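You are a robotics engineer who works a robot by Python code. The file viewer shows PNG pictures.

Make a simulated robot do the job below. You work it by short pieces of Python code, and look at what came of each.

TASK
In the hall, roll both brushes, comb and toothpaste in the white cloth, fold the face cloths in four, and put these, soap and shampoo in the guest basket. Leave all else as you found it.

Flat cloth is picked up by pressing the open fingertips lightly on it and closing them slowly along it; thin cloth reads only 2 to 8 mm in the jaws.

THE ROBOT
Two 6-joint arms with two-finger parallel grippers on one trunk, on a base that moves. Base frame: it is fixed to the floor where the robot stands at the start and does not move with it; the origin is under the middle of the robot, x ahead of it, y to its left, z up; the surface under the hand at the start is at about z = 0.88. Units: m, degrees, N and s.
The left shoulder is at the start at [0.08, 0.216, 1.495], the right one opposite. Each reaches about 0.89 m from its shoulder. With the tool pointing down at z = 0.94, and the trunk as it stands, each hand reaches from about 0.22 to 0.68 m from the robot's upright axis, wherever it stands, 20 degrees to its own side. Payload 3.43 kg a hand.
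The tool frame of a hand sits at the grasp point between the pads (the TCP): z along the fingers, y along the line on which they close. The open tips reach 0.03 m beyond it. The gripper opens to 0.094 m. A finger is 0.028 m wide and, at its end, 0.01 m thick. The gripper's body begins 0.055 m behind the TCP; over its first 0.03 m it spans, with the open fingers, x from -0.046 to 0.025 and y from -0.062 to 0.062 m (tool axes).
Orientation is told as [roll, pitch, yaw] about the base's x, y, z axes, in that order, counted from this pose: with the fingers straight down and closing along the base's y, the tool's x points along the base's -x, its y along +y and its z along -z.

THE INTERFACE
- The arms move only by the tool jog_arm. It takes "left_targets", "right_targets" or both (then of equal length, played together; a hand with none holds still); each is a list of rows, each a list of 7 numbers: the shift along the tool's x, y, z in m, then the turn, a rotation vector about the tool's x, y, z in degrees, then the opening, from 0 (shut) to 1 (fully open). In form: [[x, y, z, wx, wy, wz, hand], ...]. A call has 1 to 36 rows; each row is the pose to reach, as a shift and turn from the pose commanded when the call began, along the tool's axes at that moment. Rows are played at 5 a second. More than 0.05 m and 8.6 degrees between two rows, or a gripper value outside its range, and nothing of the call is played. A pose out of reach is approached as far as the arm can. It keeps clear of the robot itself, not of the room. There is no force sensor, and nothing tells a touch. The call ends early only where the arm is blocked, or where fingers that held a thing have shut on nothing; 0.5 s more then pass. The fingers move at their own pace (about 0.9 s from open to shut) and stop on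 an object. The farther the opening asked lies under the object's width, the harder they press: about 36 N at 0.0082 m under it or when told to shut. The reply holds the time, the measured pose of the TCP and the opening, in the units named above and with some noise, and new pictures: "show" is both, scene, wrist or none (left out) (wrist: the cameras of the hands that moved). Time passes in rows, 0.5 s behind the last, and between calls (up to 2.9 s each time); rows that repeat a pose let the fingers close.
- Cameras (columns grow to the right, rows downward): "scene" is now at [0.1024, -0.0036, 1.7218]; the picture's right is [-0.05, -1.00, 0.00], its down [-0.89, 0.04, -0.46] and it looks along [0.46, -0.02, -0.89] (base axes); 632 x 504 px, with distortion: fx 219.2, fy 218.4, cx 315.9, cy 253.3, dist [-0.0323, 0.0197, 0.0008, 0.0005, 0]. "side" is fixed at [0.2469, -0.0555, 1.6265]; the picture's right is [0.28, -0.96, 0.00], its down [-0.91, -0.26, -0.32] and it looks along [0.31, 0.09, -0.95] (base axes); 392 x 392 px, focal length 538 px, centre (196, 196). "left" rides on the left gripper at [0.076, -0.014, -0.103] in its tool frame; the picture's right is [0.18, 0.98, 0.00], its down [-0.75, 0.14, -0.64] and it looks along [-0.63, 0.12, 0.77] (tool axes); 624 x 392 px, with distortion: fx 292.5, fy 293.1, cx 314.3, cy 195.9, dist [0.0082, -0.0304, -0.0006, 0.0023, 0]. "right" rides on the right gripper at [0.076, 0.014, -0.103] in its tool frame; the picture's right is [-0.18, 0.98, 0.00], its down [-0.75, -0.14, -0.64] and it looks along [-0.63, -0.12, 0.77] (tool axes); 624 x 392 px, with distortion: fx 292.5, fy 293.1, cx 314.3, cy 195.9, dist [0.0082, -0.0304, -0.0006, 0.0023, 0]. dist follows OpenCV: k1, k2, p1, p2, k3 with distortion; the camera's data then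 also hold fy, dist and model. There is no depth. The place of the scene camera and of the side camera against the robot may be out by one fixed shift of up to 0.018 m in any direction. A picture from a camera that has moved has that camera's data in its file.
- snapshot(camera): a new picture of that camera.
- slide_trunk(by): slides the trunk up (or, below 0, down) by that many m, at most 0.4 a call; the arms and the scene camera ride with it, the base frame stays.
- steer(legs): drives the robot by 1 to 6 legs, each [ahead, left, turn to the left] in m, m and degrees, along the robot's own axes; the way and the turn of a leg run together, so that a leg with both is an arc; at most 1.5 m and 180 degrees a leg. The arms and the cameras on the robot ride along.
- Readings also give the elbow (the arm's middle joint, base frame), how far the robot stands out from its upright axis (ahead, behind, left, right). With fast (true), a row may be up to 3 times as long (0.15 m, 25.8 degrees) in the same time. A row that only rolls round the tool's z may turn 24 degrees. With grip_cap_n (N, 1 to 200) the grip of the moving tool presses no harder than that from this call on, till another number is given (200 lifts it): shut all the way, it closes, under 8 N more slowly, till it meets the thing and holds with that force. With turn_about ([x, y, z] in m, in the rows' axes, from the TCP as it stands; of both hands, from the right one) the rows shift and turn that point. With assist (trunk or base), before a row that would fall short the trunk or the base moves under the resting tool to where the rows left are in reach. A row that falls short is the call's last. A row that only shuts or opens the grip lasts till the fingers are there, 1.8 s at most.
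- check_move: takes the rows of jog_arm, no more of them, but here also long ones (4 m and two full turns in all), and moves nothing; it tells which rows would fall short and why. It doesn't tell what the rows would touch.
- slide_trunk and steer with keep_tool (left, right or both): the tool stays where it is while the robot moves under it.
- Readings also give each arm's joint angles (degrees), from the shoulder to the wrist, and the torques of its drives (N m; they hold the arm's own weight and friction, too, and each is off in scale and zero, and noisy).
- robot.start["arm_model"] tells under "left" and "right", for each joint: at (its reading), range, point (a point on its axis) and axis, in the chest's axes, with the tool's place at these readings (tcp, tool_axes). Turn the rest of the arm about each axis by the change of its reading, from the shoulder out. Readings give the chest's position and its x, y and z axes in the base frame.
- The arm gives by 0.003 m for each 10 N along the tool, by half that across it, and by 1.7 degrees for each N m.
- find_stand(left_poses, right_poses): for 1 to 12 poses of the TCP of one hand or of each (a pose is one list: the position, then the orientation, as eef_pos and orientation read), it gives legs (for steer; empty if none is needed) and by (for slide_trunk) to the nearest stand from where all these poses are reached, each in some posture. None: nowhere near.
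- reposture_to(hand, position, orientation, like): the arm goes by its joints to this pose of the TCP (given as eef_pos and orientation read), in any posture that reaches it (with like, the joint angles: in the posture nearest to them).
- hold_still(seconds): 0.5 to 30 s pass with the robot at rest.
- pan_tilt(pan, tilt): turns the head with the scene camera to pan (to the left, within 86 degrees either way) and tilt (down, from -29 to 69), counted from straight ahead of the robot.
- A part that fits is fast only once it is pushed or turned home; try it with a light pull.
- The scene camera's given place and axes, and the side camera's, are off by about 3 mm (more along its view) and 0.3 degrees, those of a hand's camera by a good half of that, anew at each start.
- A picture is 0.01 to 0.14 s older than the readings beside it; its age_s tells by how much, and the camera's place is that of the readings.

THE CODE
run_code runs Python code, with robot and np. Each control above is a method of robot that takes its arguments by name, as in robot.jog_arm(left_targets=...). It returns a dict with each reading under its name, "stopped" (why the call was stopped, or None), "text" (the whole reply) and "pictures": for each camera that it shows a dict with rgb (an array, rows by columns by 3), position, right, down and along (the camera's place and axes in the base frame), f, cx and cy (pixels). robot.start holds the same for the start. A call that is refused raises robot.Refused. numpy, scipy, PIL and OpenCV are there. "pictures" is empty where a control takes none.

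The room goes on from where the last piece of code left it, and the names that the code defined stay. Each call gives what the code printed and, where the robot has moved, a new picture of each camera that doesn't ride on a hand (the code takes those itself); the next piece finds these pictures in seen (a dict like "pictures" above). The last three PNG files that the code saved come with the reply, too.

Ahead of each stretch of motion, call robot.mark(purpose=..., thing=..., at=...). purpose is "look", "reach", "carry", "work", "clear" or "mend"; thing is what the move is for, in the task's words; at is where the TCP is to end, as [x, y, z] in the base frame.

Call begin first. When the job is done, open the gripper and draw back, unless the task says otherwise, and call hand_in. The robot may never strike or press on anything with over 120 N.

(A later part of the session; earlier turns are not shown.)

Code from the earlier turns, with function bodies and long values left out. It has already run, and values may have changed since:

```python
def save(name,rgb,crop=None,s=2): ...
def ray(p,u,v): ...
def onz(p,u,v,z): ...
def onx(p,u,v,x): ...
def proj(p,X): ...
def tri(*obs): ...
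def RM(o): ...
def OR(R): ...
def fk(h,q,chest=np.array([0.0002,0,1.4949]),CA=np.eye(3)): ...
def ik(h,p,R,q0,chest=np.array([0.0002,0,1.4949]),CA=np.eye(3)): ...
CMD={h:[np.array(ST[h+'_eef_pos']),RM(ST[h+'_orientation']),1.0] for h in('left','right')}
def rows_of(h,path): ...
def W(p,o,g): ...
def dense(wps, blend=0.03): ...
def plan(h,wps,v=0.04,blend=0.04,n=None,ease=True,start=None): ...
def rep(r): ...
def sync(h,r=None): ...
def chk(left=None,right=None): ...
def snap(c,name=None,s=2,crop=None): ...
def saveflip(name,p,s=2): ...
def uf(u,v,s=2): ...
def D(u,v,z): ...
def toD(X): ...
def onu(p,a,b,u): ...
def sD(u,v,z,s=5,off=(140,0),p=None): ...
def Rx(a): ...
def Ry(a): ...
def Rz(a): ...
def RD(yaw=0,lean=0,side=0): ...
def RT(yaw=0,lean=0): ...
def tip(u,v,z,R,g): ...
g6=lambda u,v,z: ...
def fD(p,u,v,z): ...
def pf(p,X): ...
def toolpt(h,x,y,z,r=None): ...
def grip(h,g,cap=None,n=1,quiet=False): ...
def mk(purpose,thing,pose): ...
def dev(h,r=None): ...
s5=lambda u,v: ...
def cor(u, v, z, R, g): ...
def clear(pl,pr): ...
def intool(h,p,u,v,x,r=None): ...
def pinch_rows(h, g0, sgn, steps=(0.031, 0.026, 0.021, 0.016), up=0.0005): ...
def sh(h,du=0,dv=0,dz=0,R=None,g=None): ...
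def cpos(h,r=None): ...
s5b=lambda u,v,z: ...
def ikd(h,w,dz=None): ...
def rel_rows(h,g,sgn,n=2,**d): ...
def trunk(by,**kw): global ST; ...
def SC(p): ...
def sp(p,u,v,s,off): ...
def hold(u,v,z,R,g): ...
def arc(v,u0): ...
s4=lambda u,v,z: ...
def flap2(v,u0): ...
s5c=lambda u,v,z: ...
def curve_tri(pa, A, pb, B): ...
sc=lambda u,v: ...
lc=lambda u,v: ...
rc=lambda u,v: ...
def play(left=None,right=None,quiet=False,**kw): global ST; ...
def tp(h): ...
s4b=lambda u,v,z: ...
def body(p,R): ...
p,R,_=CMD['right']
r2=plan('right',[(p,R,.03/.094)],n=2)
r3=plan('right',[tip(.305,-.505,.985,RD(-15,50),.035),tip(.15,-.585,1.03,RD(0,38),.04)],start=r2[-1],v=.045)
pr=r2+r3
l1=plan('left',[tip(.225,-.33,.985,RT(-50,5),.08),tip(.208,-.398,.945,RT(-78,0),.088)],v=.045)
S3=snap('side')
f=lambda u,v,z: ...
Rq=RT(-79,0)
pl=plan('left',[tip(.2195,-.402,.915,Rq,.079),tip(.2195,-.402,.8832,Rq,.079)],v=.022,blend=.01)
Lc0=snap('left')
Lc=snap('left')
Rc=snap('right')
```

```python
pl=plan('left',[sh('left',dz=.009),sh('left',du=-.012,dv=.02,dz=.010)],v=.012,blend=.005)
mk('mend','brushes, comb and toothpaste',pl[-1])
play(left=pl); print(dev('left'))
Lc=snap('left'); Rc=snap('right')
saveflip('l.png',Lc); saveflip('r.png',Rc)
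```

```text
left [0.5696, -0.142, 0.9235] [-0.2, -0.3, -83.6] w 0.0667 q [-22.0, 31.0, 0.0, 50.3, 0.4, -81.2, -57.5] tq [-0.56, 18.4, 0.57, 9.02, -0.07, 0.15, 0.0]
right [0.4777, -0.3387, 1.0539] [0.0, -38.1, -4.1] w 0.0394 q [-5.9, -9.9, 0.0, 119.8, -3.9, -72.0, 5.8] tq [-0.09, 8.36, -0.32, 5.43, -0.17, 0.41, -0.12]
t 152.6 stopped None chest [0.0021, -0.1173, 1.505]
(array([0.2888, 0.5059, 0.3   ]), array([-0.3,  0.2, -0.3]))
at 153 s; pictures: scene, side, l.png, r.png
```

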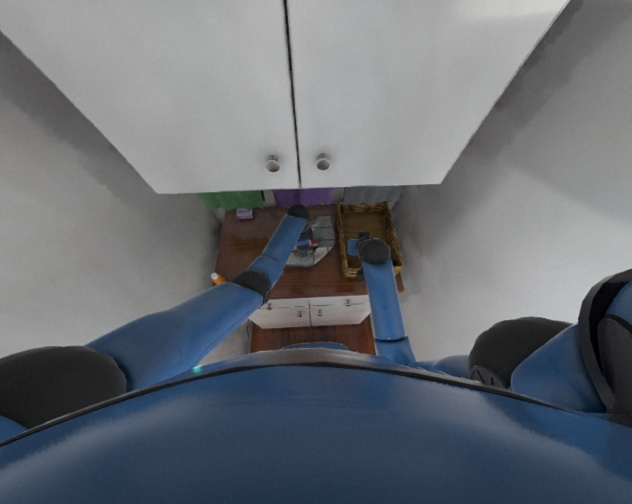

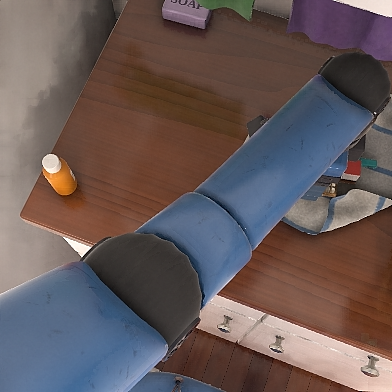

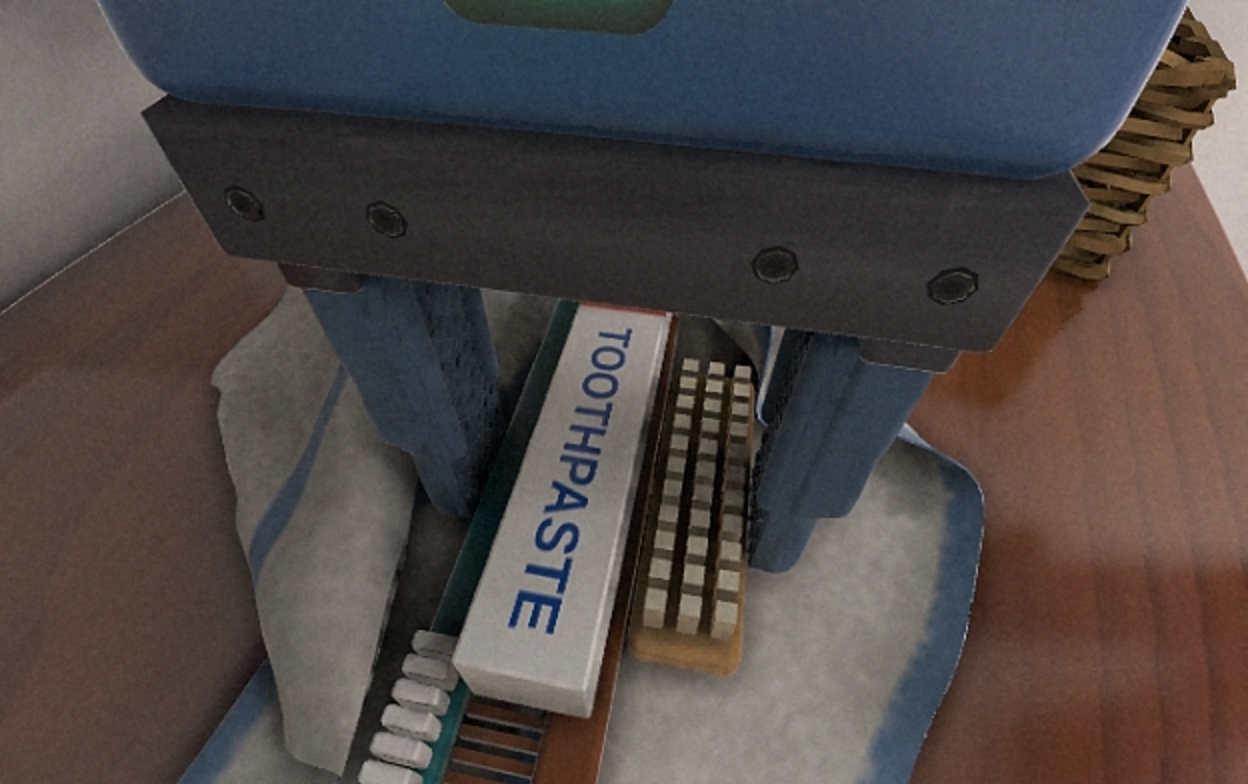

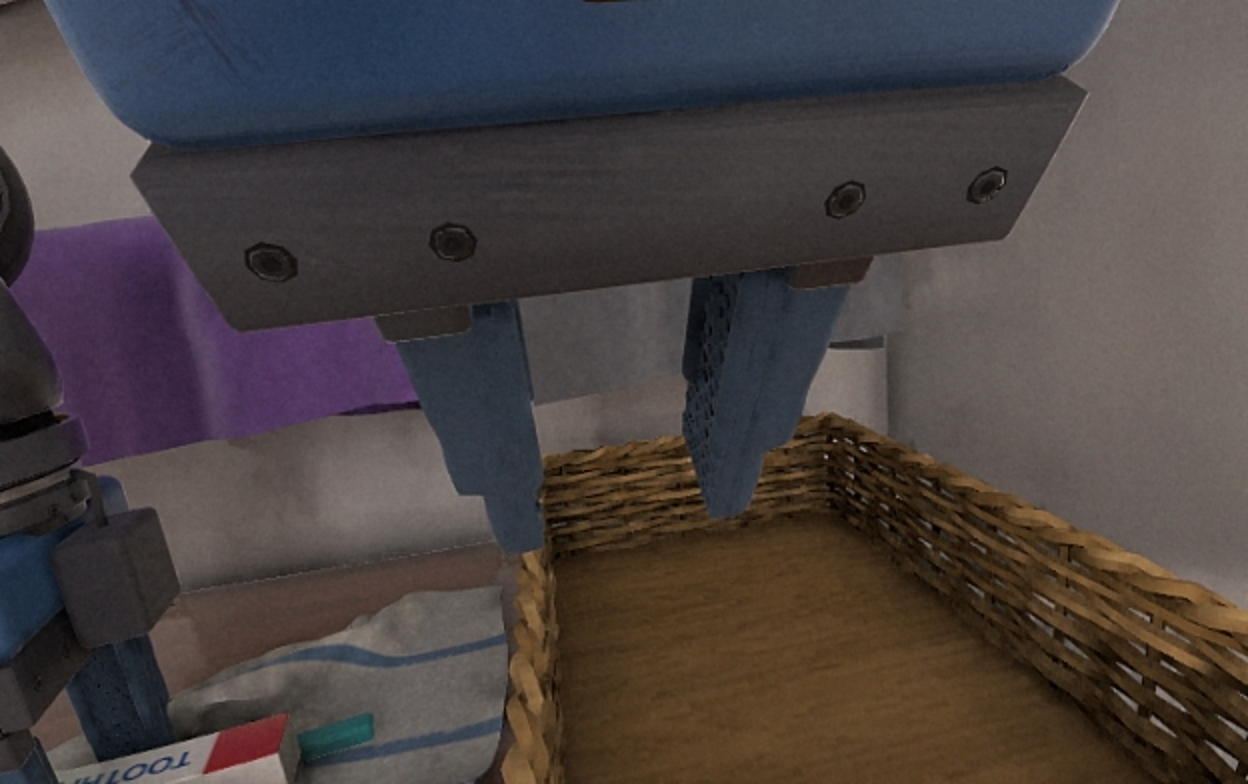

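```python
pl=plan('left',[tip(.192,-.315,.898,RT(-83,0),0)],v=.025)
mk('mend','brushes, comb and toothpaste',pl[-1])
play(left=pl); print(dev('left'))
Lc=snap('left'); S3=snap('side')
saveflip('l.png',Lc); save('side.png',S3['rgb'],(180,20,392,270),4)
```

```text
left [0.559, -0.0745, 0.9275] [-0.1, 0.1, -87.4] w 0.0667 q [-15.6, 22.9, 0.0, 64.2, 0.0, -87.2, -67.6] tq [-1.4, 16.25, 0.56, 9.18, -0.2, 0.06, 0.08]
right [0.4779, -0.3391, 1.0536] [0.0, -38.1, -4.1] w 0.0394 q [-6.0, -9.9, 0.0, 119.8, -3.9, -72.0, 5.9] tq [-0.05, 8.45, -0.34, 5.5, -0.14, 0.37, -0.12]
t 153.9 stopped None chest [0.0025, -0.1179, 1.505]
(array([ 0.1576,  0.0211, -0.5   ]), array([ 0.1,  0.1, -0.1]))
at 154 s; pictures: scene, side, l.png, side.png
```

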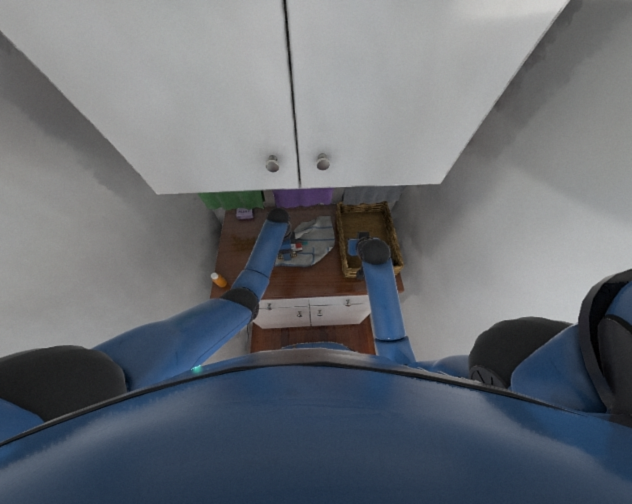

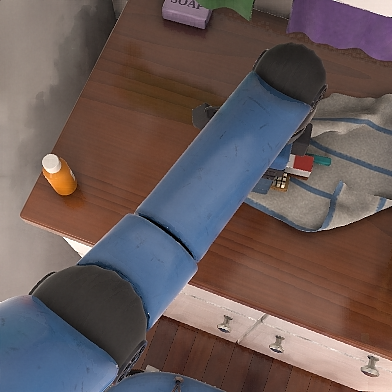

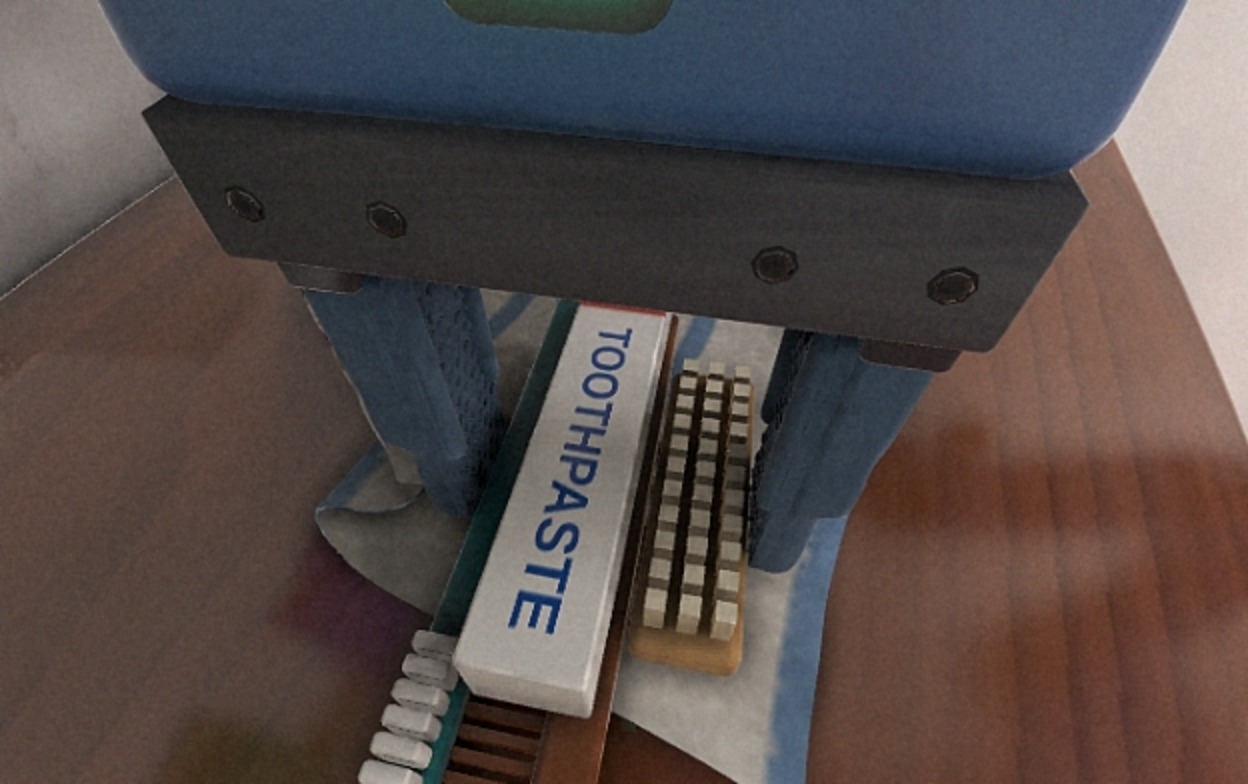

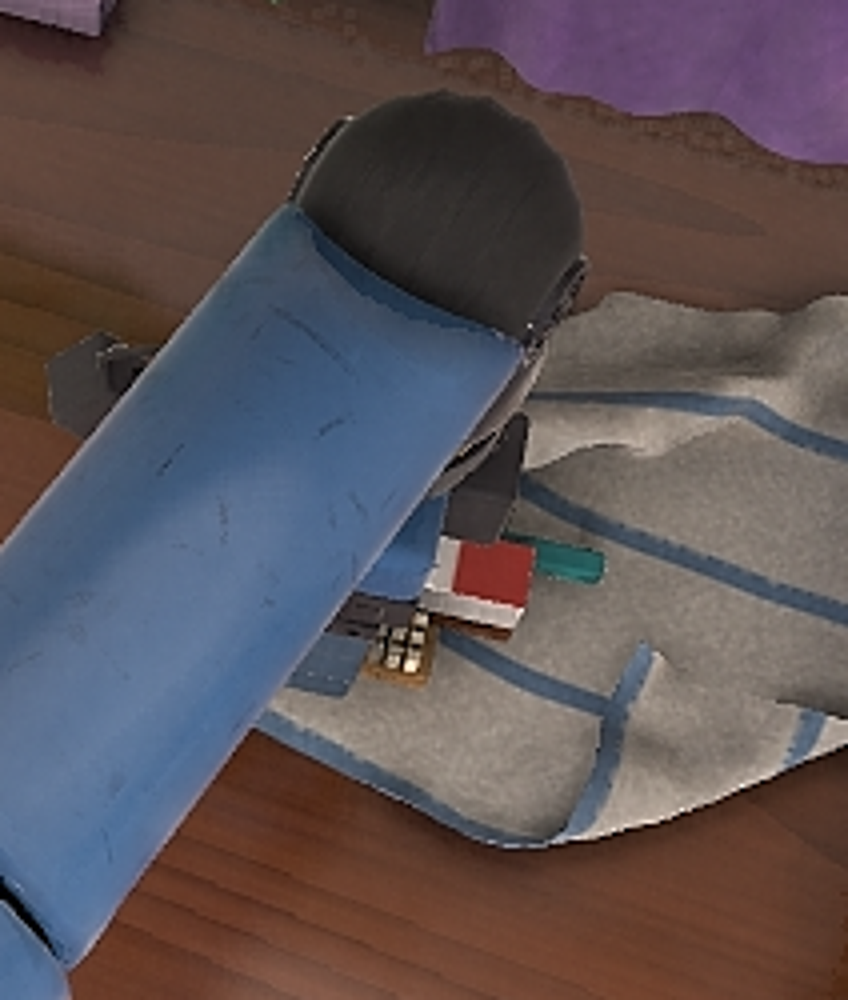

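```python
Rq=RT(-90,0)
pl=plan('left',[tip(.205,-.15,.897,Rq,0),tip(.208,-.135,.8826,Rq,0)],v=.035,blend=.012)
mk('mend','brushes, comb and toothpaste',pl[-1])
play(left=pl,quiet=True); print(dev('left'))
grip('left',.080,quiet=True)
Lc0=snap('left')
l1=plan('left',[tip(.208,-.135,.925,Rq,.08),tip(.15,-.20,.96,RT(-40,25),.06),tip(.10,-.262,.935,RT(0,50),.04)],v=.045,blend=.03)
r1=plan('right',[tip(.15,-.50,1.01,RT(0,38),.04),tip(.15,-.455,.945,RT(0,38),.04)],n=len(l1))
print(clear(l1,r1)); chk(left=l1,right=r1)
saveflip('l0.png',Lc0)
```

```text
(array([1.2106, 0.0064, 0.2   ]), array([-0.2,  0.1, -0. ]))
[0.371 0.353 0.337 0.321 0.301 0.279 0.256 0.236 0.216 0.195 0.174 0.153 0.133 0.114 0.098 0.091]
16 rows; every row is in reach
at 157 s; pictures: scene, side, l0.png
```

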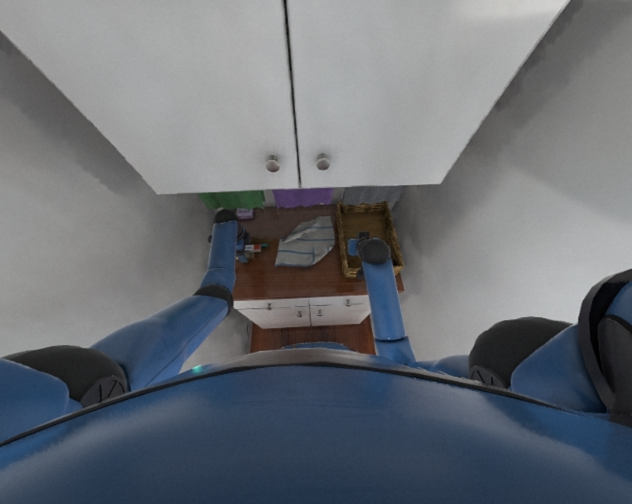

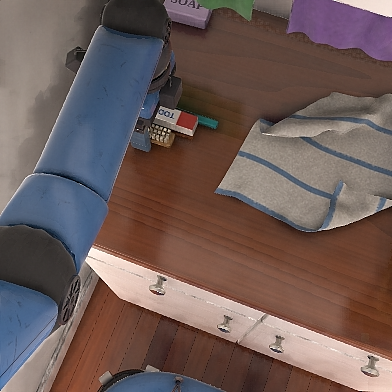

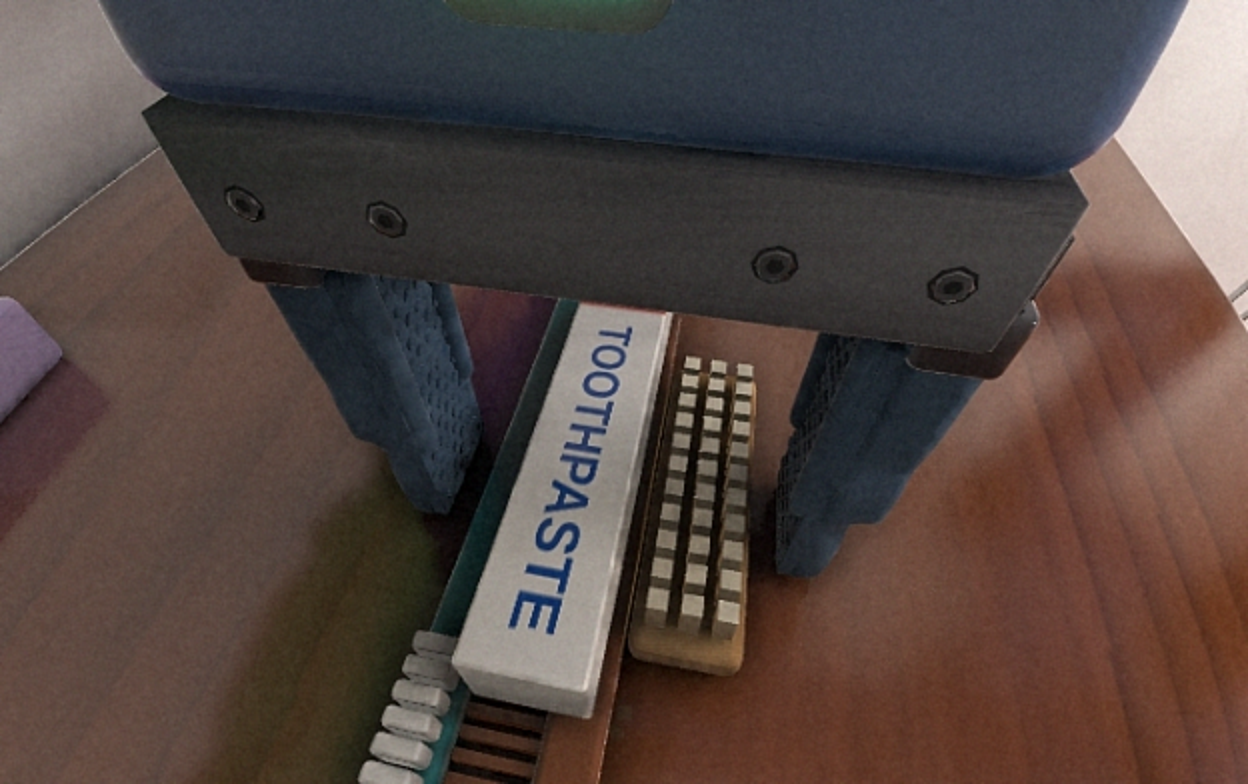

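```python
S3=snap('side')
save('side.png',S3['rgb'],(200,70,392,250),5)
s5d=lambda u,v,z:toD(onz(*sp(S3,u,v,5,(200,70)),z)).round(4)
print('NL',s5d(78,612,.881))
Rc=snap('right')
```

```text
NL [ 0.1323 -0.2617  0.881 ]
at 157 s; pictures: side.png
```

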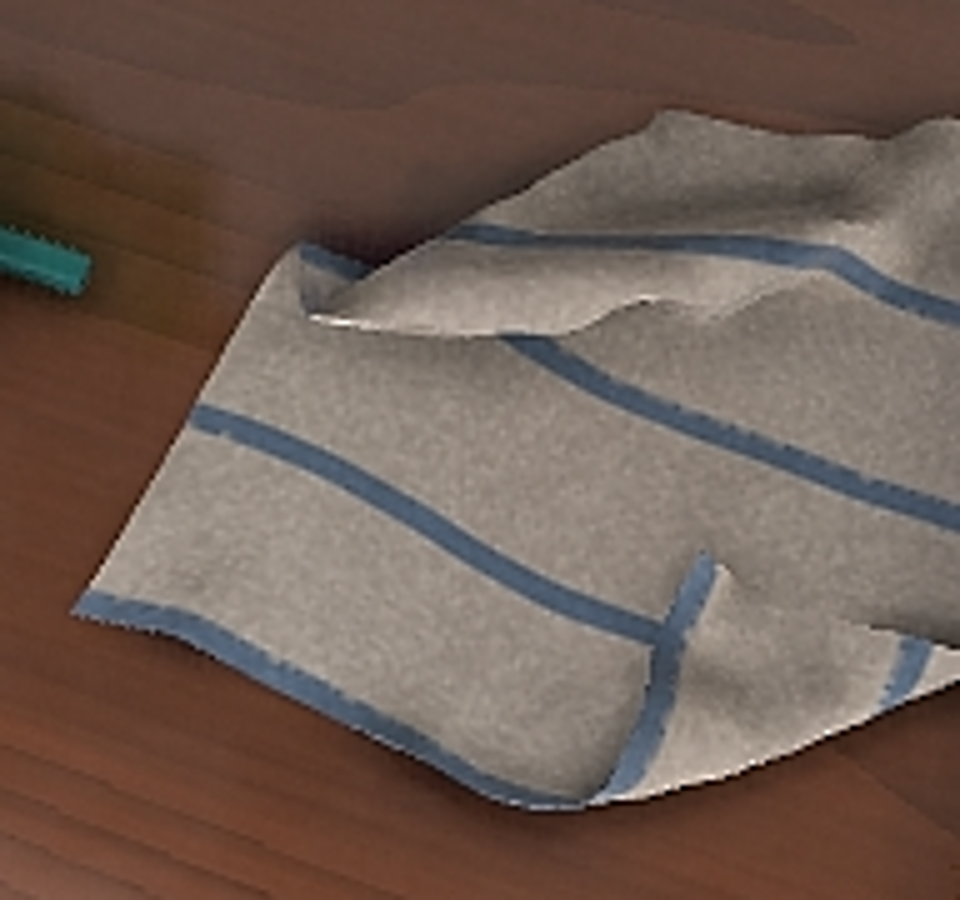

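```python
print('near edge',[s5d(*q,.881) for q in [(78,612),(200,645),(400,750),(530,808)]],'left edge',s5d(195,415,.881))
print('dogear',[[s5d(*q,z) for z in(.884,.895)] for q in [(703,552),(655,650),(640,730),(600,795),(935,645)]])
l1=plan('left',[tip(.208,-.135,.928,Rq,.08),tip(.17,-.20,.965,RT(-45,25),.06),tip(.118,-.285,.925,RT(-4,58),.04)],v=.045,blend=.03)
r1=plan('right',[tip(.15,-.50,1.01,RT(0,35),.04),tip(.150,-.452,.942,RT(0,28),.04)],n=len(l1))
print(clear(l1,r1)); chk(left=l1,right=r1)
mk('mend','white cloth',l1[-1])
play(left=l1,right=r1)
Lc=snap('left'); Rc=snap('right')
saveflip('l.png',Lc); saveflip('r.png',Rc)
```

```text
near edge [array([ 0.1323, -0.2617,  0.881 ]), array([ 0.1351, -0.2986,  0.881 ]), array([ 0.125, -0.363,  0.881]), array([ 0.1215, -0.4031,  0.881 ])] left edge [ 0.2037 -0.2735  0.881 ]
dogear [[array([ 0.2131, -0.4281,  0.884 ]), array([ 0.2081, -0.4266,  0.895 ])], [array([ 0.1788, -0.4232,  0.884 ]), array([ 0.1743, -0.4218,  0.895 ])], [array([ 0.1538, -0.4258,  0.884 ]), array([ 0.1497, -0.4243,  0.895 ])], [array([ 0.1311, -0.4204,  0.884 ]), array([ 0.1274, -0.419 ,  0.895 ])], [array([ 0.2087, -0.4991,  0.884 ]), array([ 0.2038, -0.4966,  0.895 ])]]
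[0.371 0.353 0.337 0.321 0.301 0.278 0.255 0.234 0.211 0.187 0.164 0.141 0.119 0.099 0.084 0.078]
16 rows; every row is in reach
left [0.4628, -0.0351, 0.9409] [0.0, -57.8, -8.7] w 0.0406 q [-23.3, -19.4, 0.0, 97.7, -37.2, -26.9, 44.4] tq [-0.12, 3.24, 0.54, 9.86, -0.38, 0.92, 0.01]
right [0.4919, -0.2061, 0.9681] [-0.3, -28.1, -4.1] w 0.0394 q [-27.2, 0.2, 0.0, 97.6, -13.2, -72.9, 28.3] tq [-0.01, 12.22, -0.37, 5.51, -0.26, 0.26, -0.13]
t 160.4 stopped None chest [0.0025, -0.1176, 1.505]
at 160 s; pictures: scene, side, l.png, r.png
```

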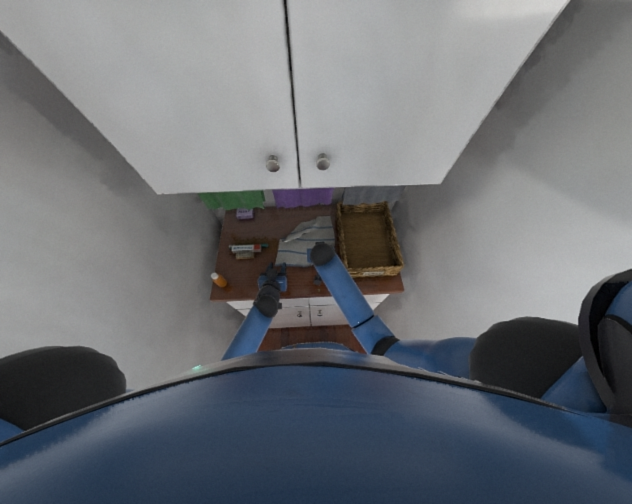

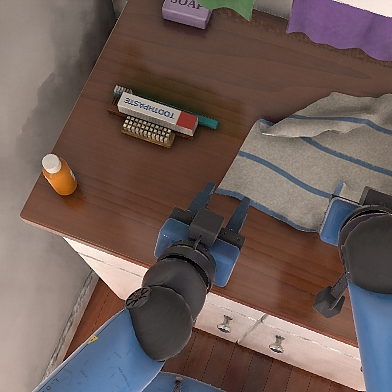

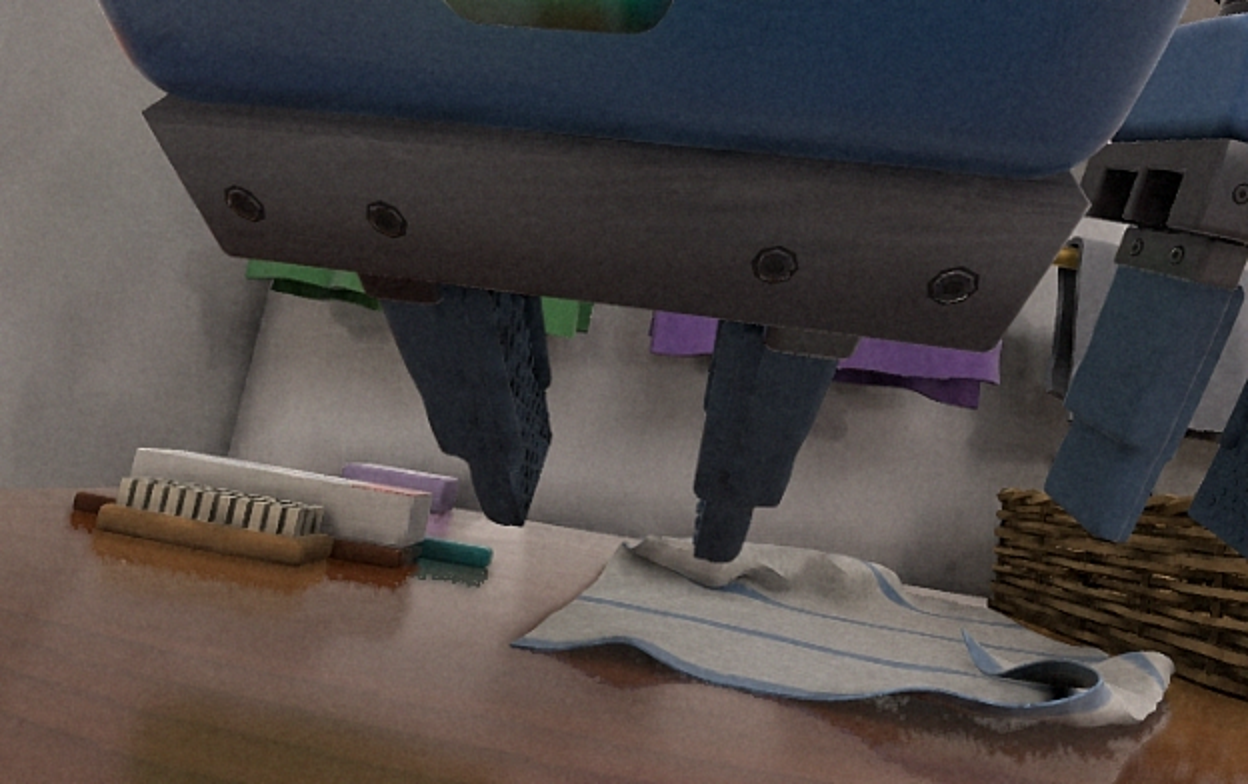

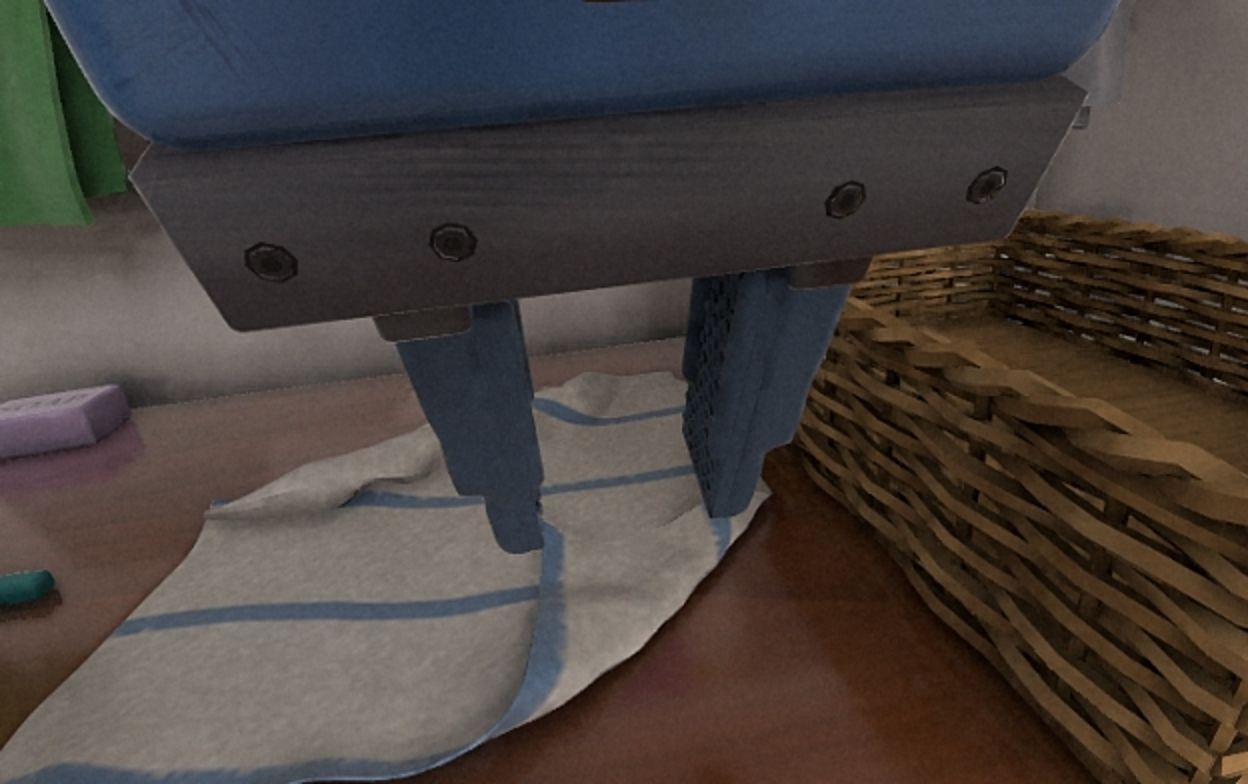

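```python
X,e=tri((Lc,*uf(965,630)),sp(S3,703,552,5,(200,70)));print(toD(X),e)
X,e=tri((Lc,*uf(512,645)),sp(S3,76,612,5,(200,70)));print(toD(X),e, fD(Lc,512,645,.881))
print(pf(Rc,np.array([D(.205,-.426,.90)])))
save('lz.png',np.asarray(Lc['rgb'])[::-1,::-1],(450,290,600,380),8)
save('rz.png',np.asarray(Rc['rgb'])[::-1,::-1],(230,220,400,392),6)
```

```text
[ 0.2108 -0.4281  0.8882] [0.0006, 0.0006]
[ 0.1332 -0.2618  0.8781] [0.0009, 0.0009] [ 0.1239 -0.2641  0.881 ]
[[535. 520.]]
at 160 s; pictures: lz.png, rz.png
```

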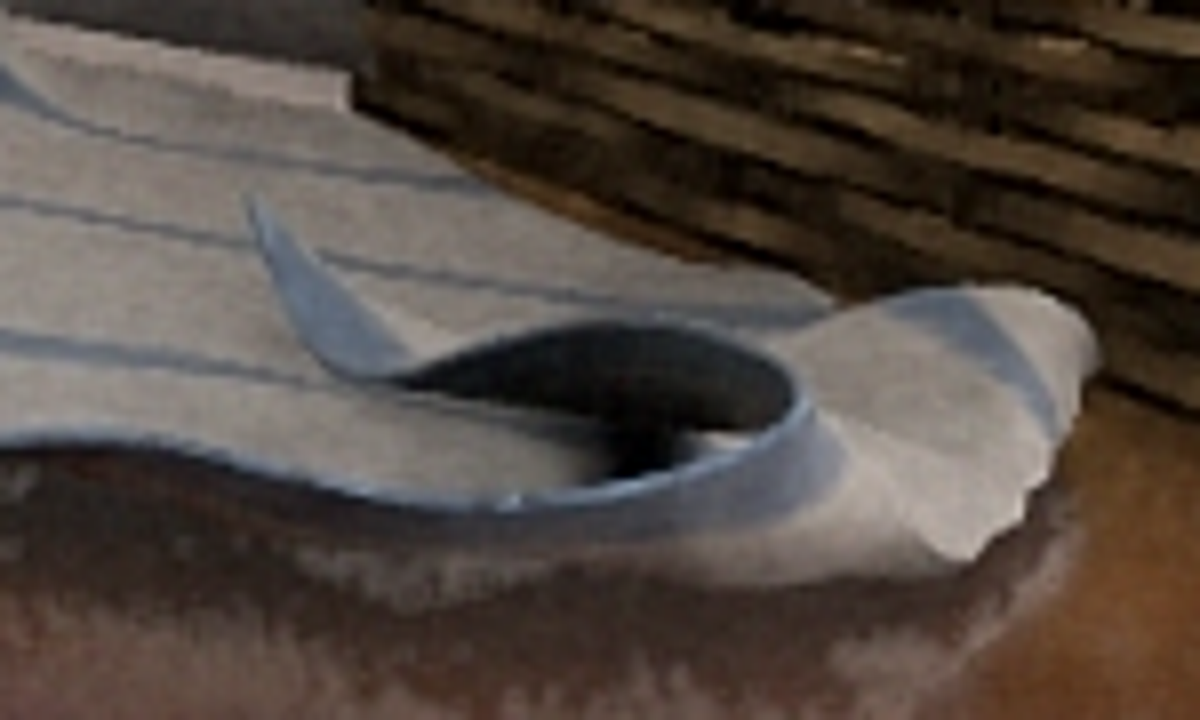

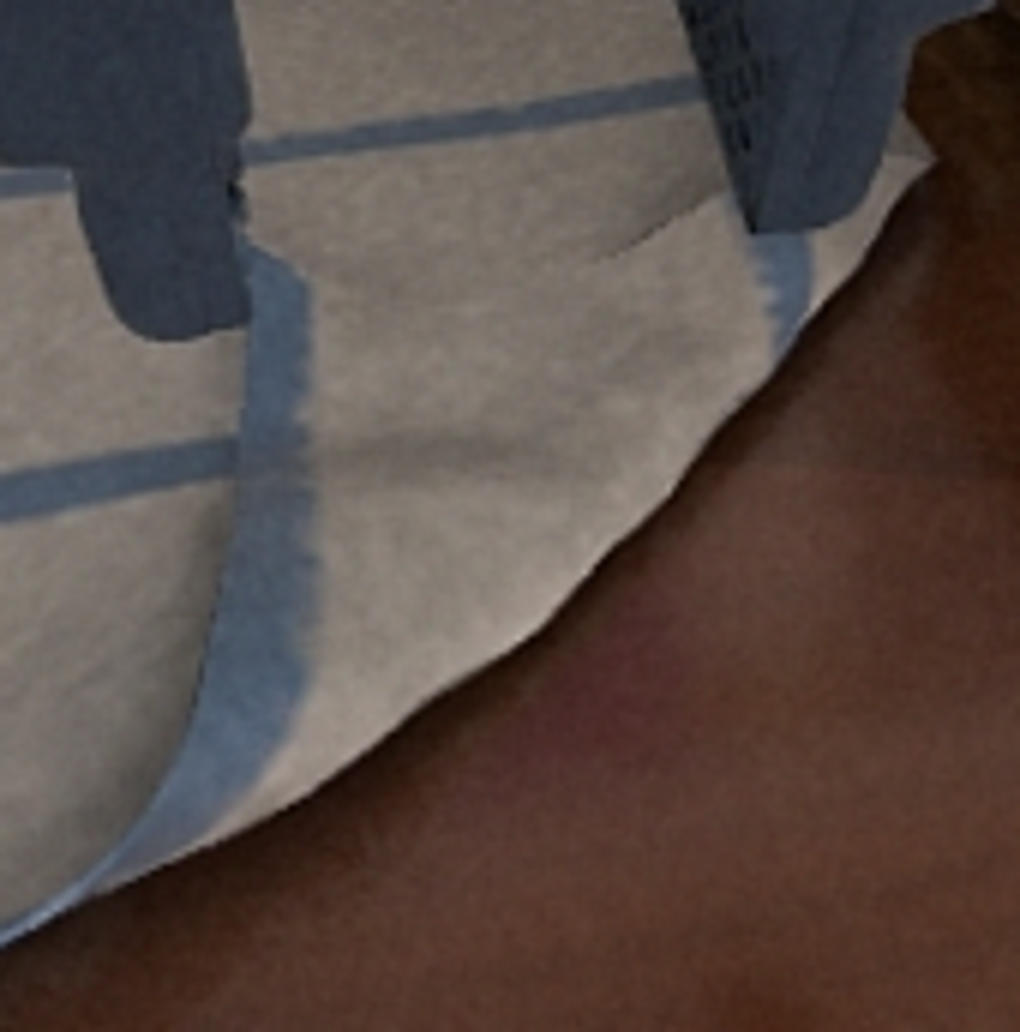

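```python
RL=RT(-4,58); RR=RT(-45,0)
l1=[cor(.138,-.292,.895,RL,.04),cor(.144,-.292,.8792,RL,.04)]
r1=[tip(.203,-.433,.915,RR,.036),tip(.208,-.431,.8822,RR,.036)]
pr=plan('right',r1,v=.035,blend=.012); pl=plan('left',l1,n=len(pr),blend=.008)
print(clear(pl,pr))
mk('mend','white cloth',pr[-1])
play(left=pl,right=pr,quiet=True); print(dev('left'),dev('right'))
Lc=snap('left'); Rc=snap('right')
saveflip('l.png',Lc); saveflip('r.png',Rc)
```

```text
[0.078 0.08  0.085 0.091 0.092 0.093 0.097 0.104 0.115 0.106 0.099]
(array([0.5109, 0.3125, 0.5297]), array([-0. , -0.3, -0.2])) (array([-0.6182,  0.2367, -0.1   ]), array([-0.1,  0. ,  0.2]))
at 163 s; pictures: scene, side, l.png, r.png
```

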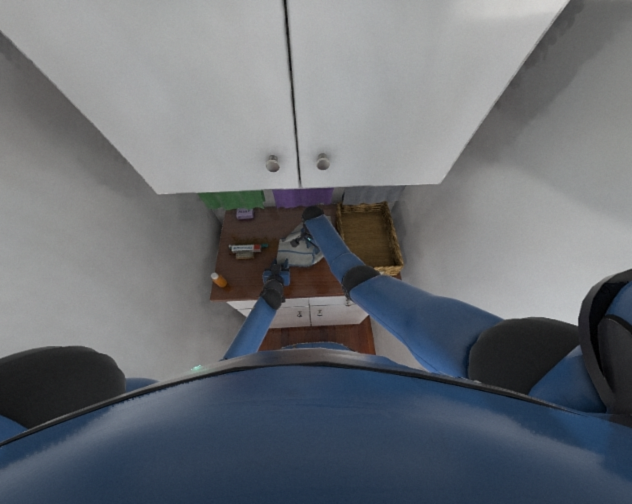

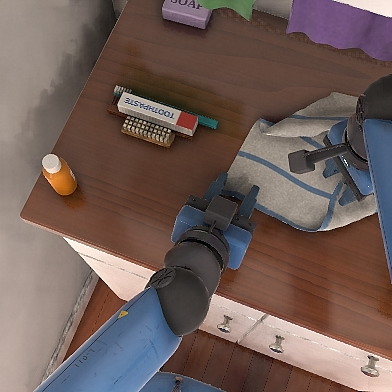

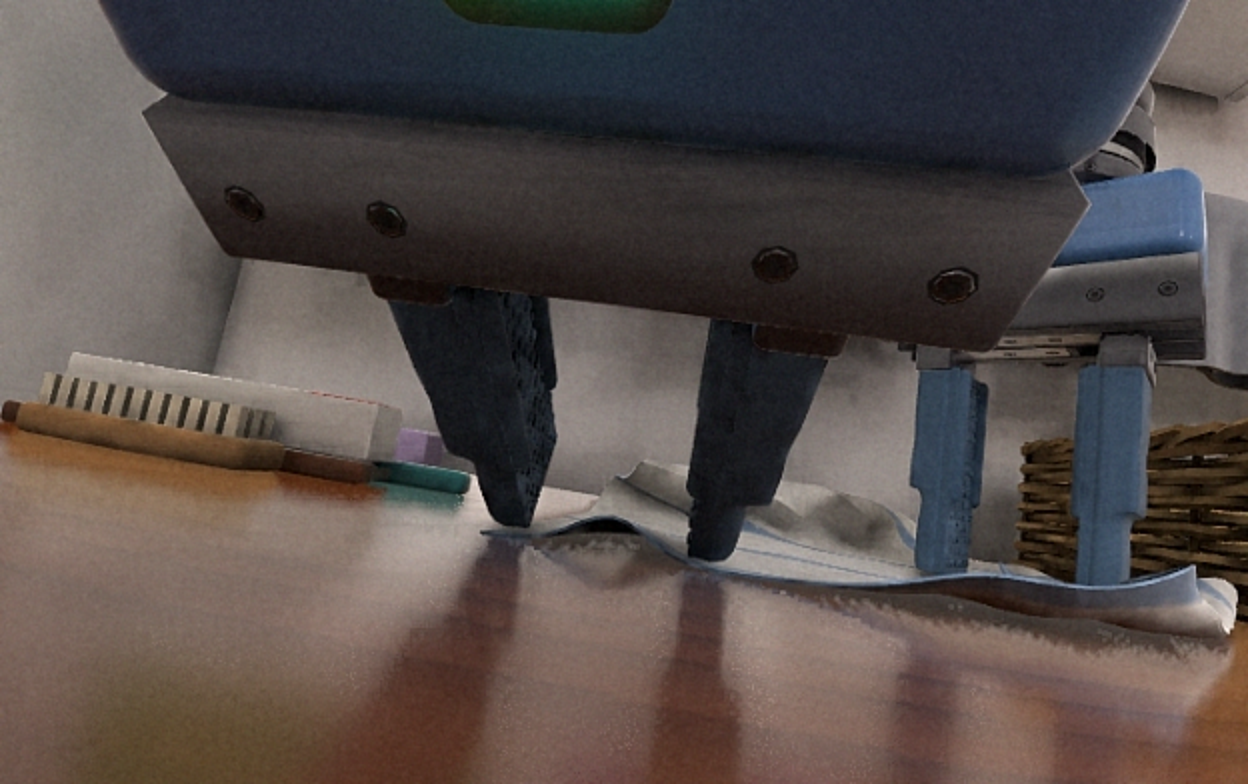

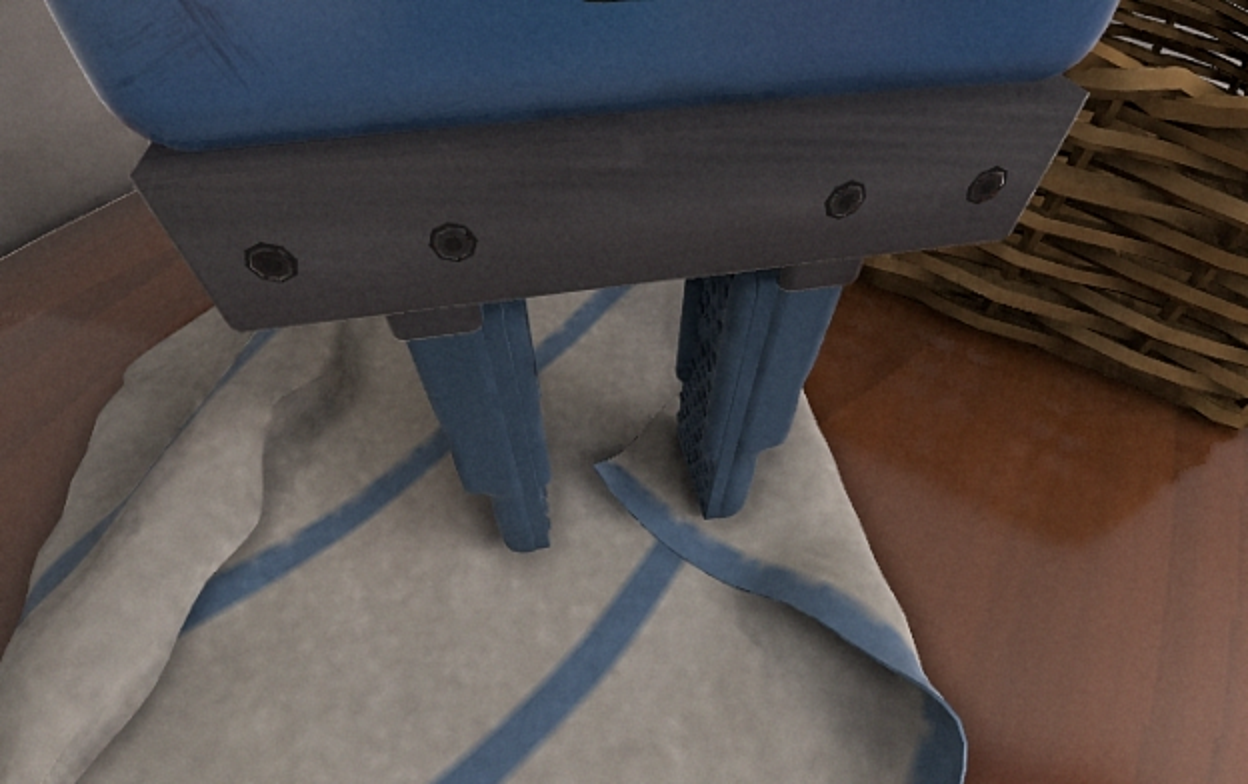

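```python
pl=pinch_rows('left',.04,-1,steps=(.035,.030,.025,.020,.014),up=-0.0005)
pr=pinch_rows('right',.036,-1,steps=(.032,.028,.023,.018,.013),up=0.0003)
play(left=pl,right=pr,grip_cap_n=25); print(dev('left'),dev('right'))
Lc=snap('left'); Rc=snap('right')
saveflip('l.png',Lc); saveflip('r.png',Rc)
```

```text
left [0.4927, -0.0622, 0.9075] [0.4, -58.1, -8.8] w 0.002 q [-25.8, -11.5, 0.0, 84.8, -48.4, -24.8, 57.3] tq [-0.99, 3.56, 0.6, 7.48, -0.17, 0.43, 0.08]
right [0.5539, -0.2008, 0.9122] [0.0, -0.2, -49.2] w 0.0008 q [-20.0, 27.0, 0.0, 54.8, -0.2, -81.7, 65.0] tq [0.1, 22.44, -0.38, 4.78, -0.07, -0.13, -0.14]
t 165.4 stopped None chest [0.002, -0.1177, 1.505]
(array([0.2865, 0.0168, 1.0297]), array([ 0.2, -0.1, -0.2])) (array([-0.8516,  0.3008, -0.3   ]), array([-0.2, -0.1,  0.1]))
at 165 s; pictures: scene, side, l.png, r.png
```

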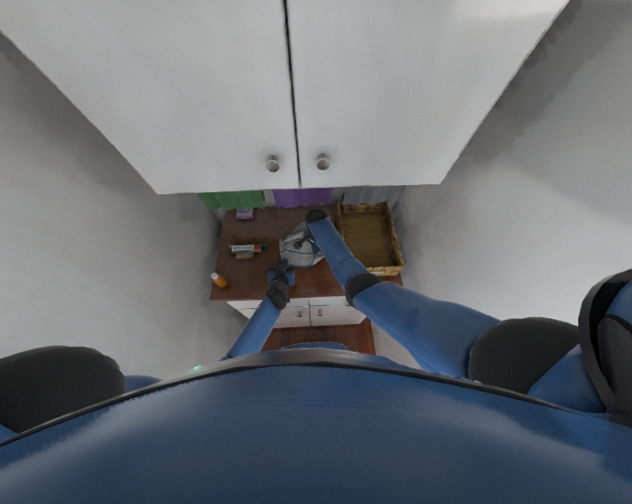

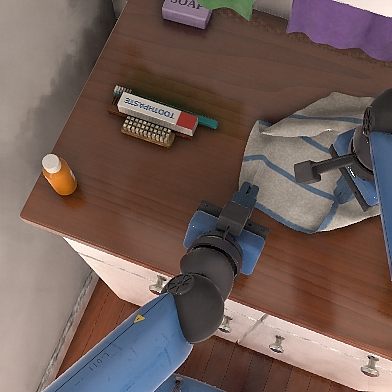

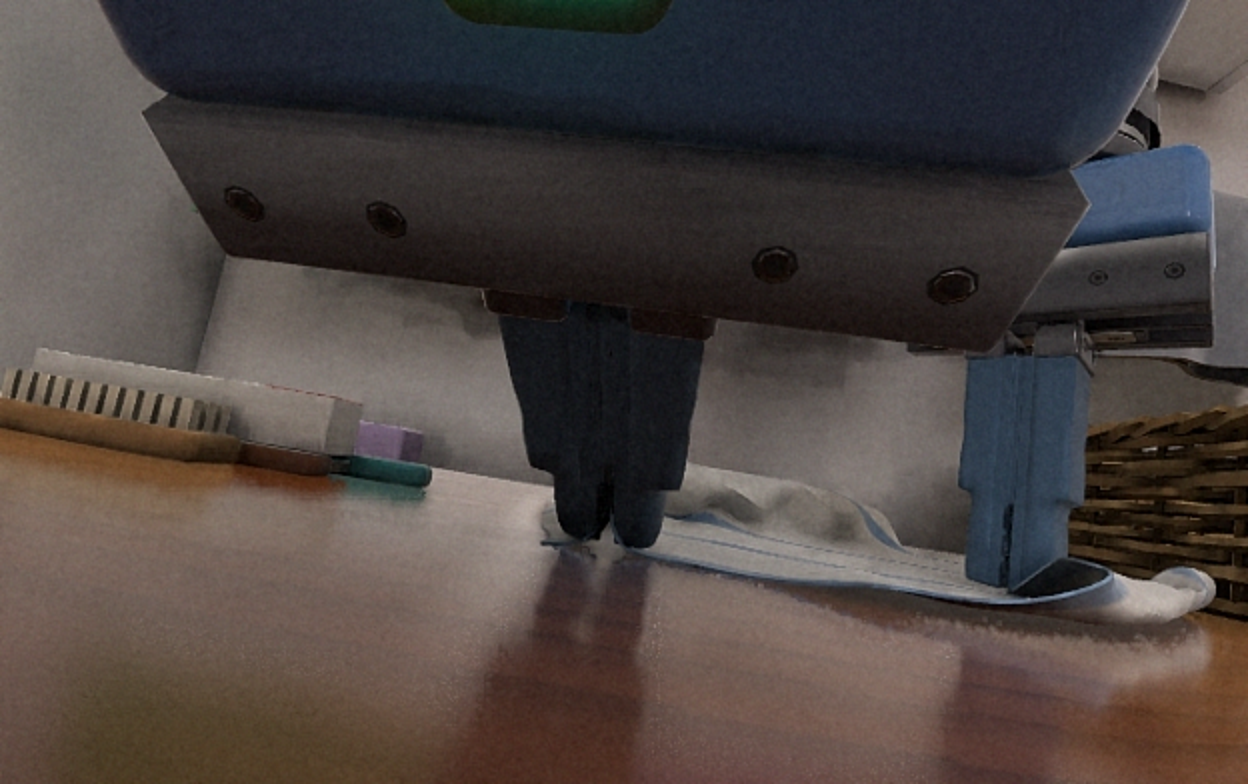

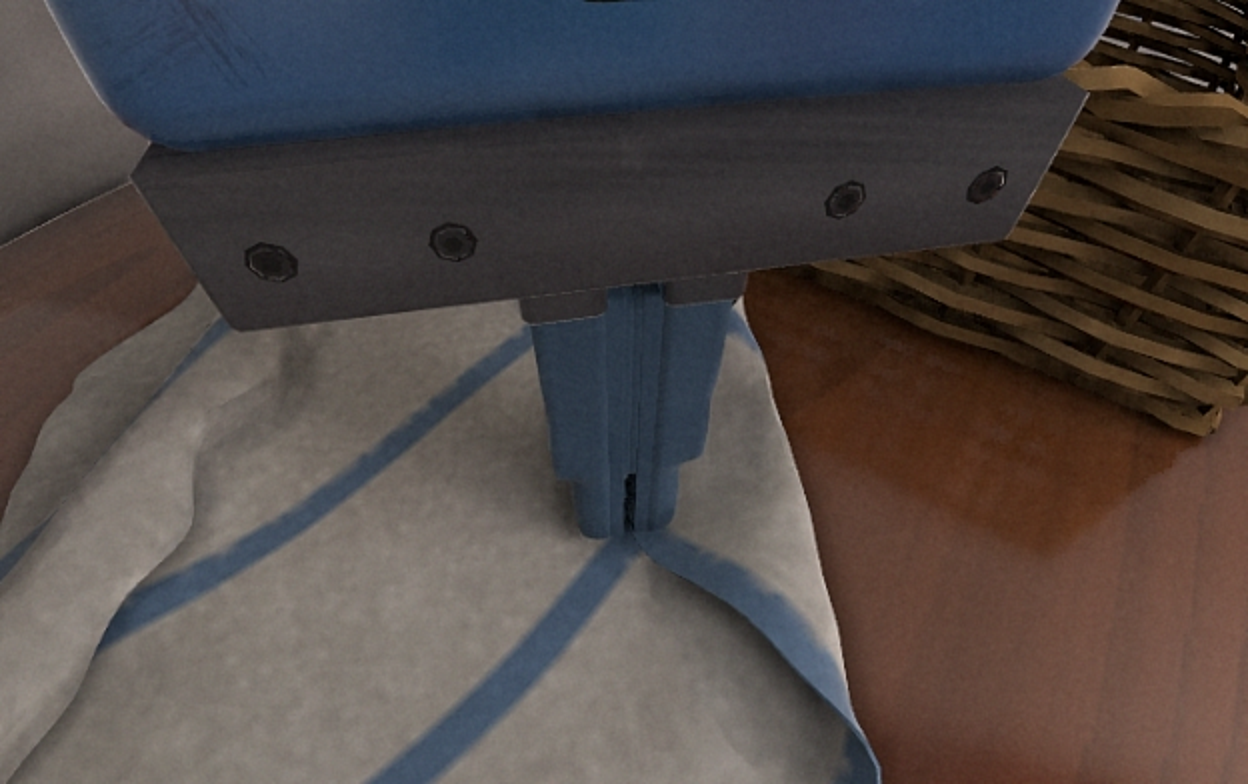

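```python
print(tp('left'),tp('right'))
pr=plan('right',[tip(.185,-.455,.915,RD(-45,10),0),tip(.165,-.485,.975,RD(-45,40),0)],v=.04)
pl=plan('left',[tip(.160,-.304,.915,RT(-3,58),0),tip(.160,-.297,.975,RT(0,60),0)],n=len(pr))
print(clear(pl,pr))
mk('mend','white cloth',pr[-1])
play(left=pl,right=pr)
Lc=snap('left'); Rc=snap('right'); S3=snap('side')
saveflip('l.png',Lc); saveflip('r.png',Rc);save('side.png',S3['rgb'],(180,60,392,310),4)
```

```text
[ 0.1502 -0.3095  0.8906] [ 0.1974 -0.4416  0.8825]
[0.086 0.08  0.071 0.07  0.074 0.081 0.085]
left [0.5027, -0.0522, 0.99] [0.0, -60.1, -4.2] w 0.002 q [-25.7, -14.2, 0.0, 101.5, -39.2, -36.5, 46.7] tq [-0.67, 4.74, 0.59, 10.17, -0.71, 0.92, 0.08]
right [0.4998, -0.2401, 0.998] [30.3, -27.1, -56.8] w 0.0008 q [-24.0, -5.5, 0.0, 104.8, -17.3, -63.2, 71.9] tq [-0.41, 10.26, -0.3, 5.9, -0.36, 0.32, -0.1]
t 167.3 stopped None chest [0.0026, -0.1177, 1.505]
at 167 s; pictures: scene, side, l.png, r.png, side.png
```

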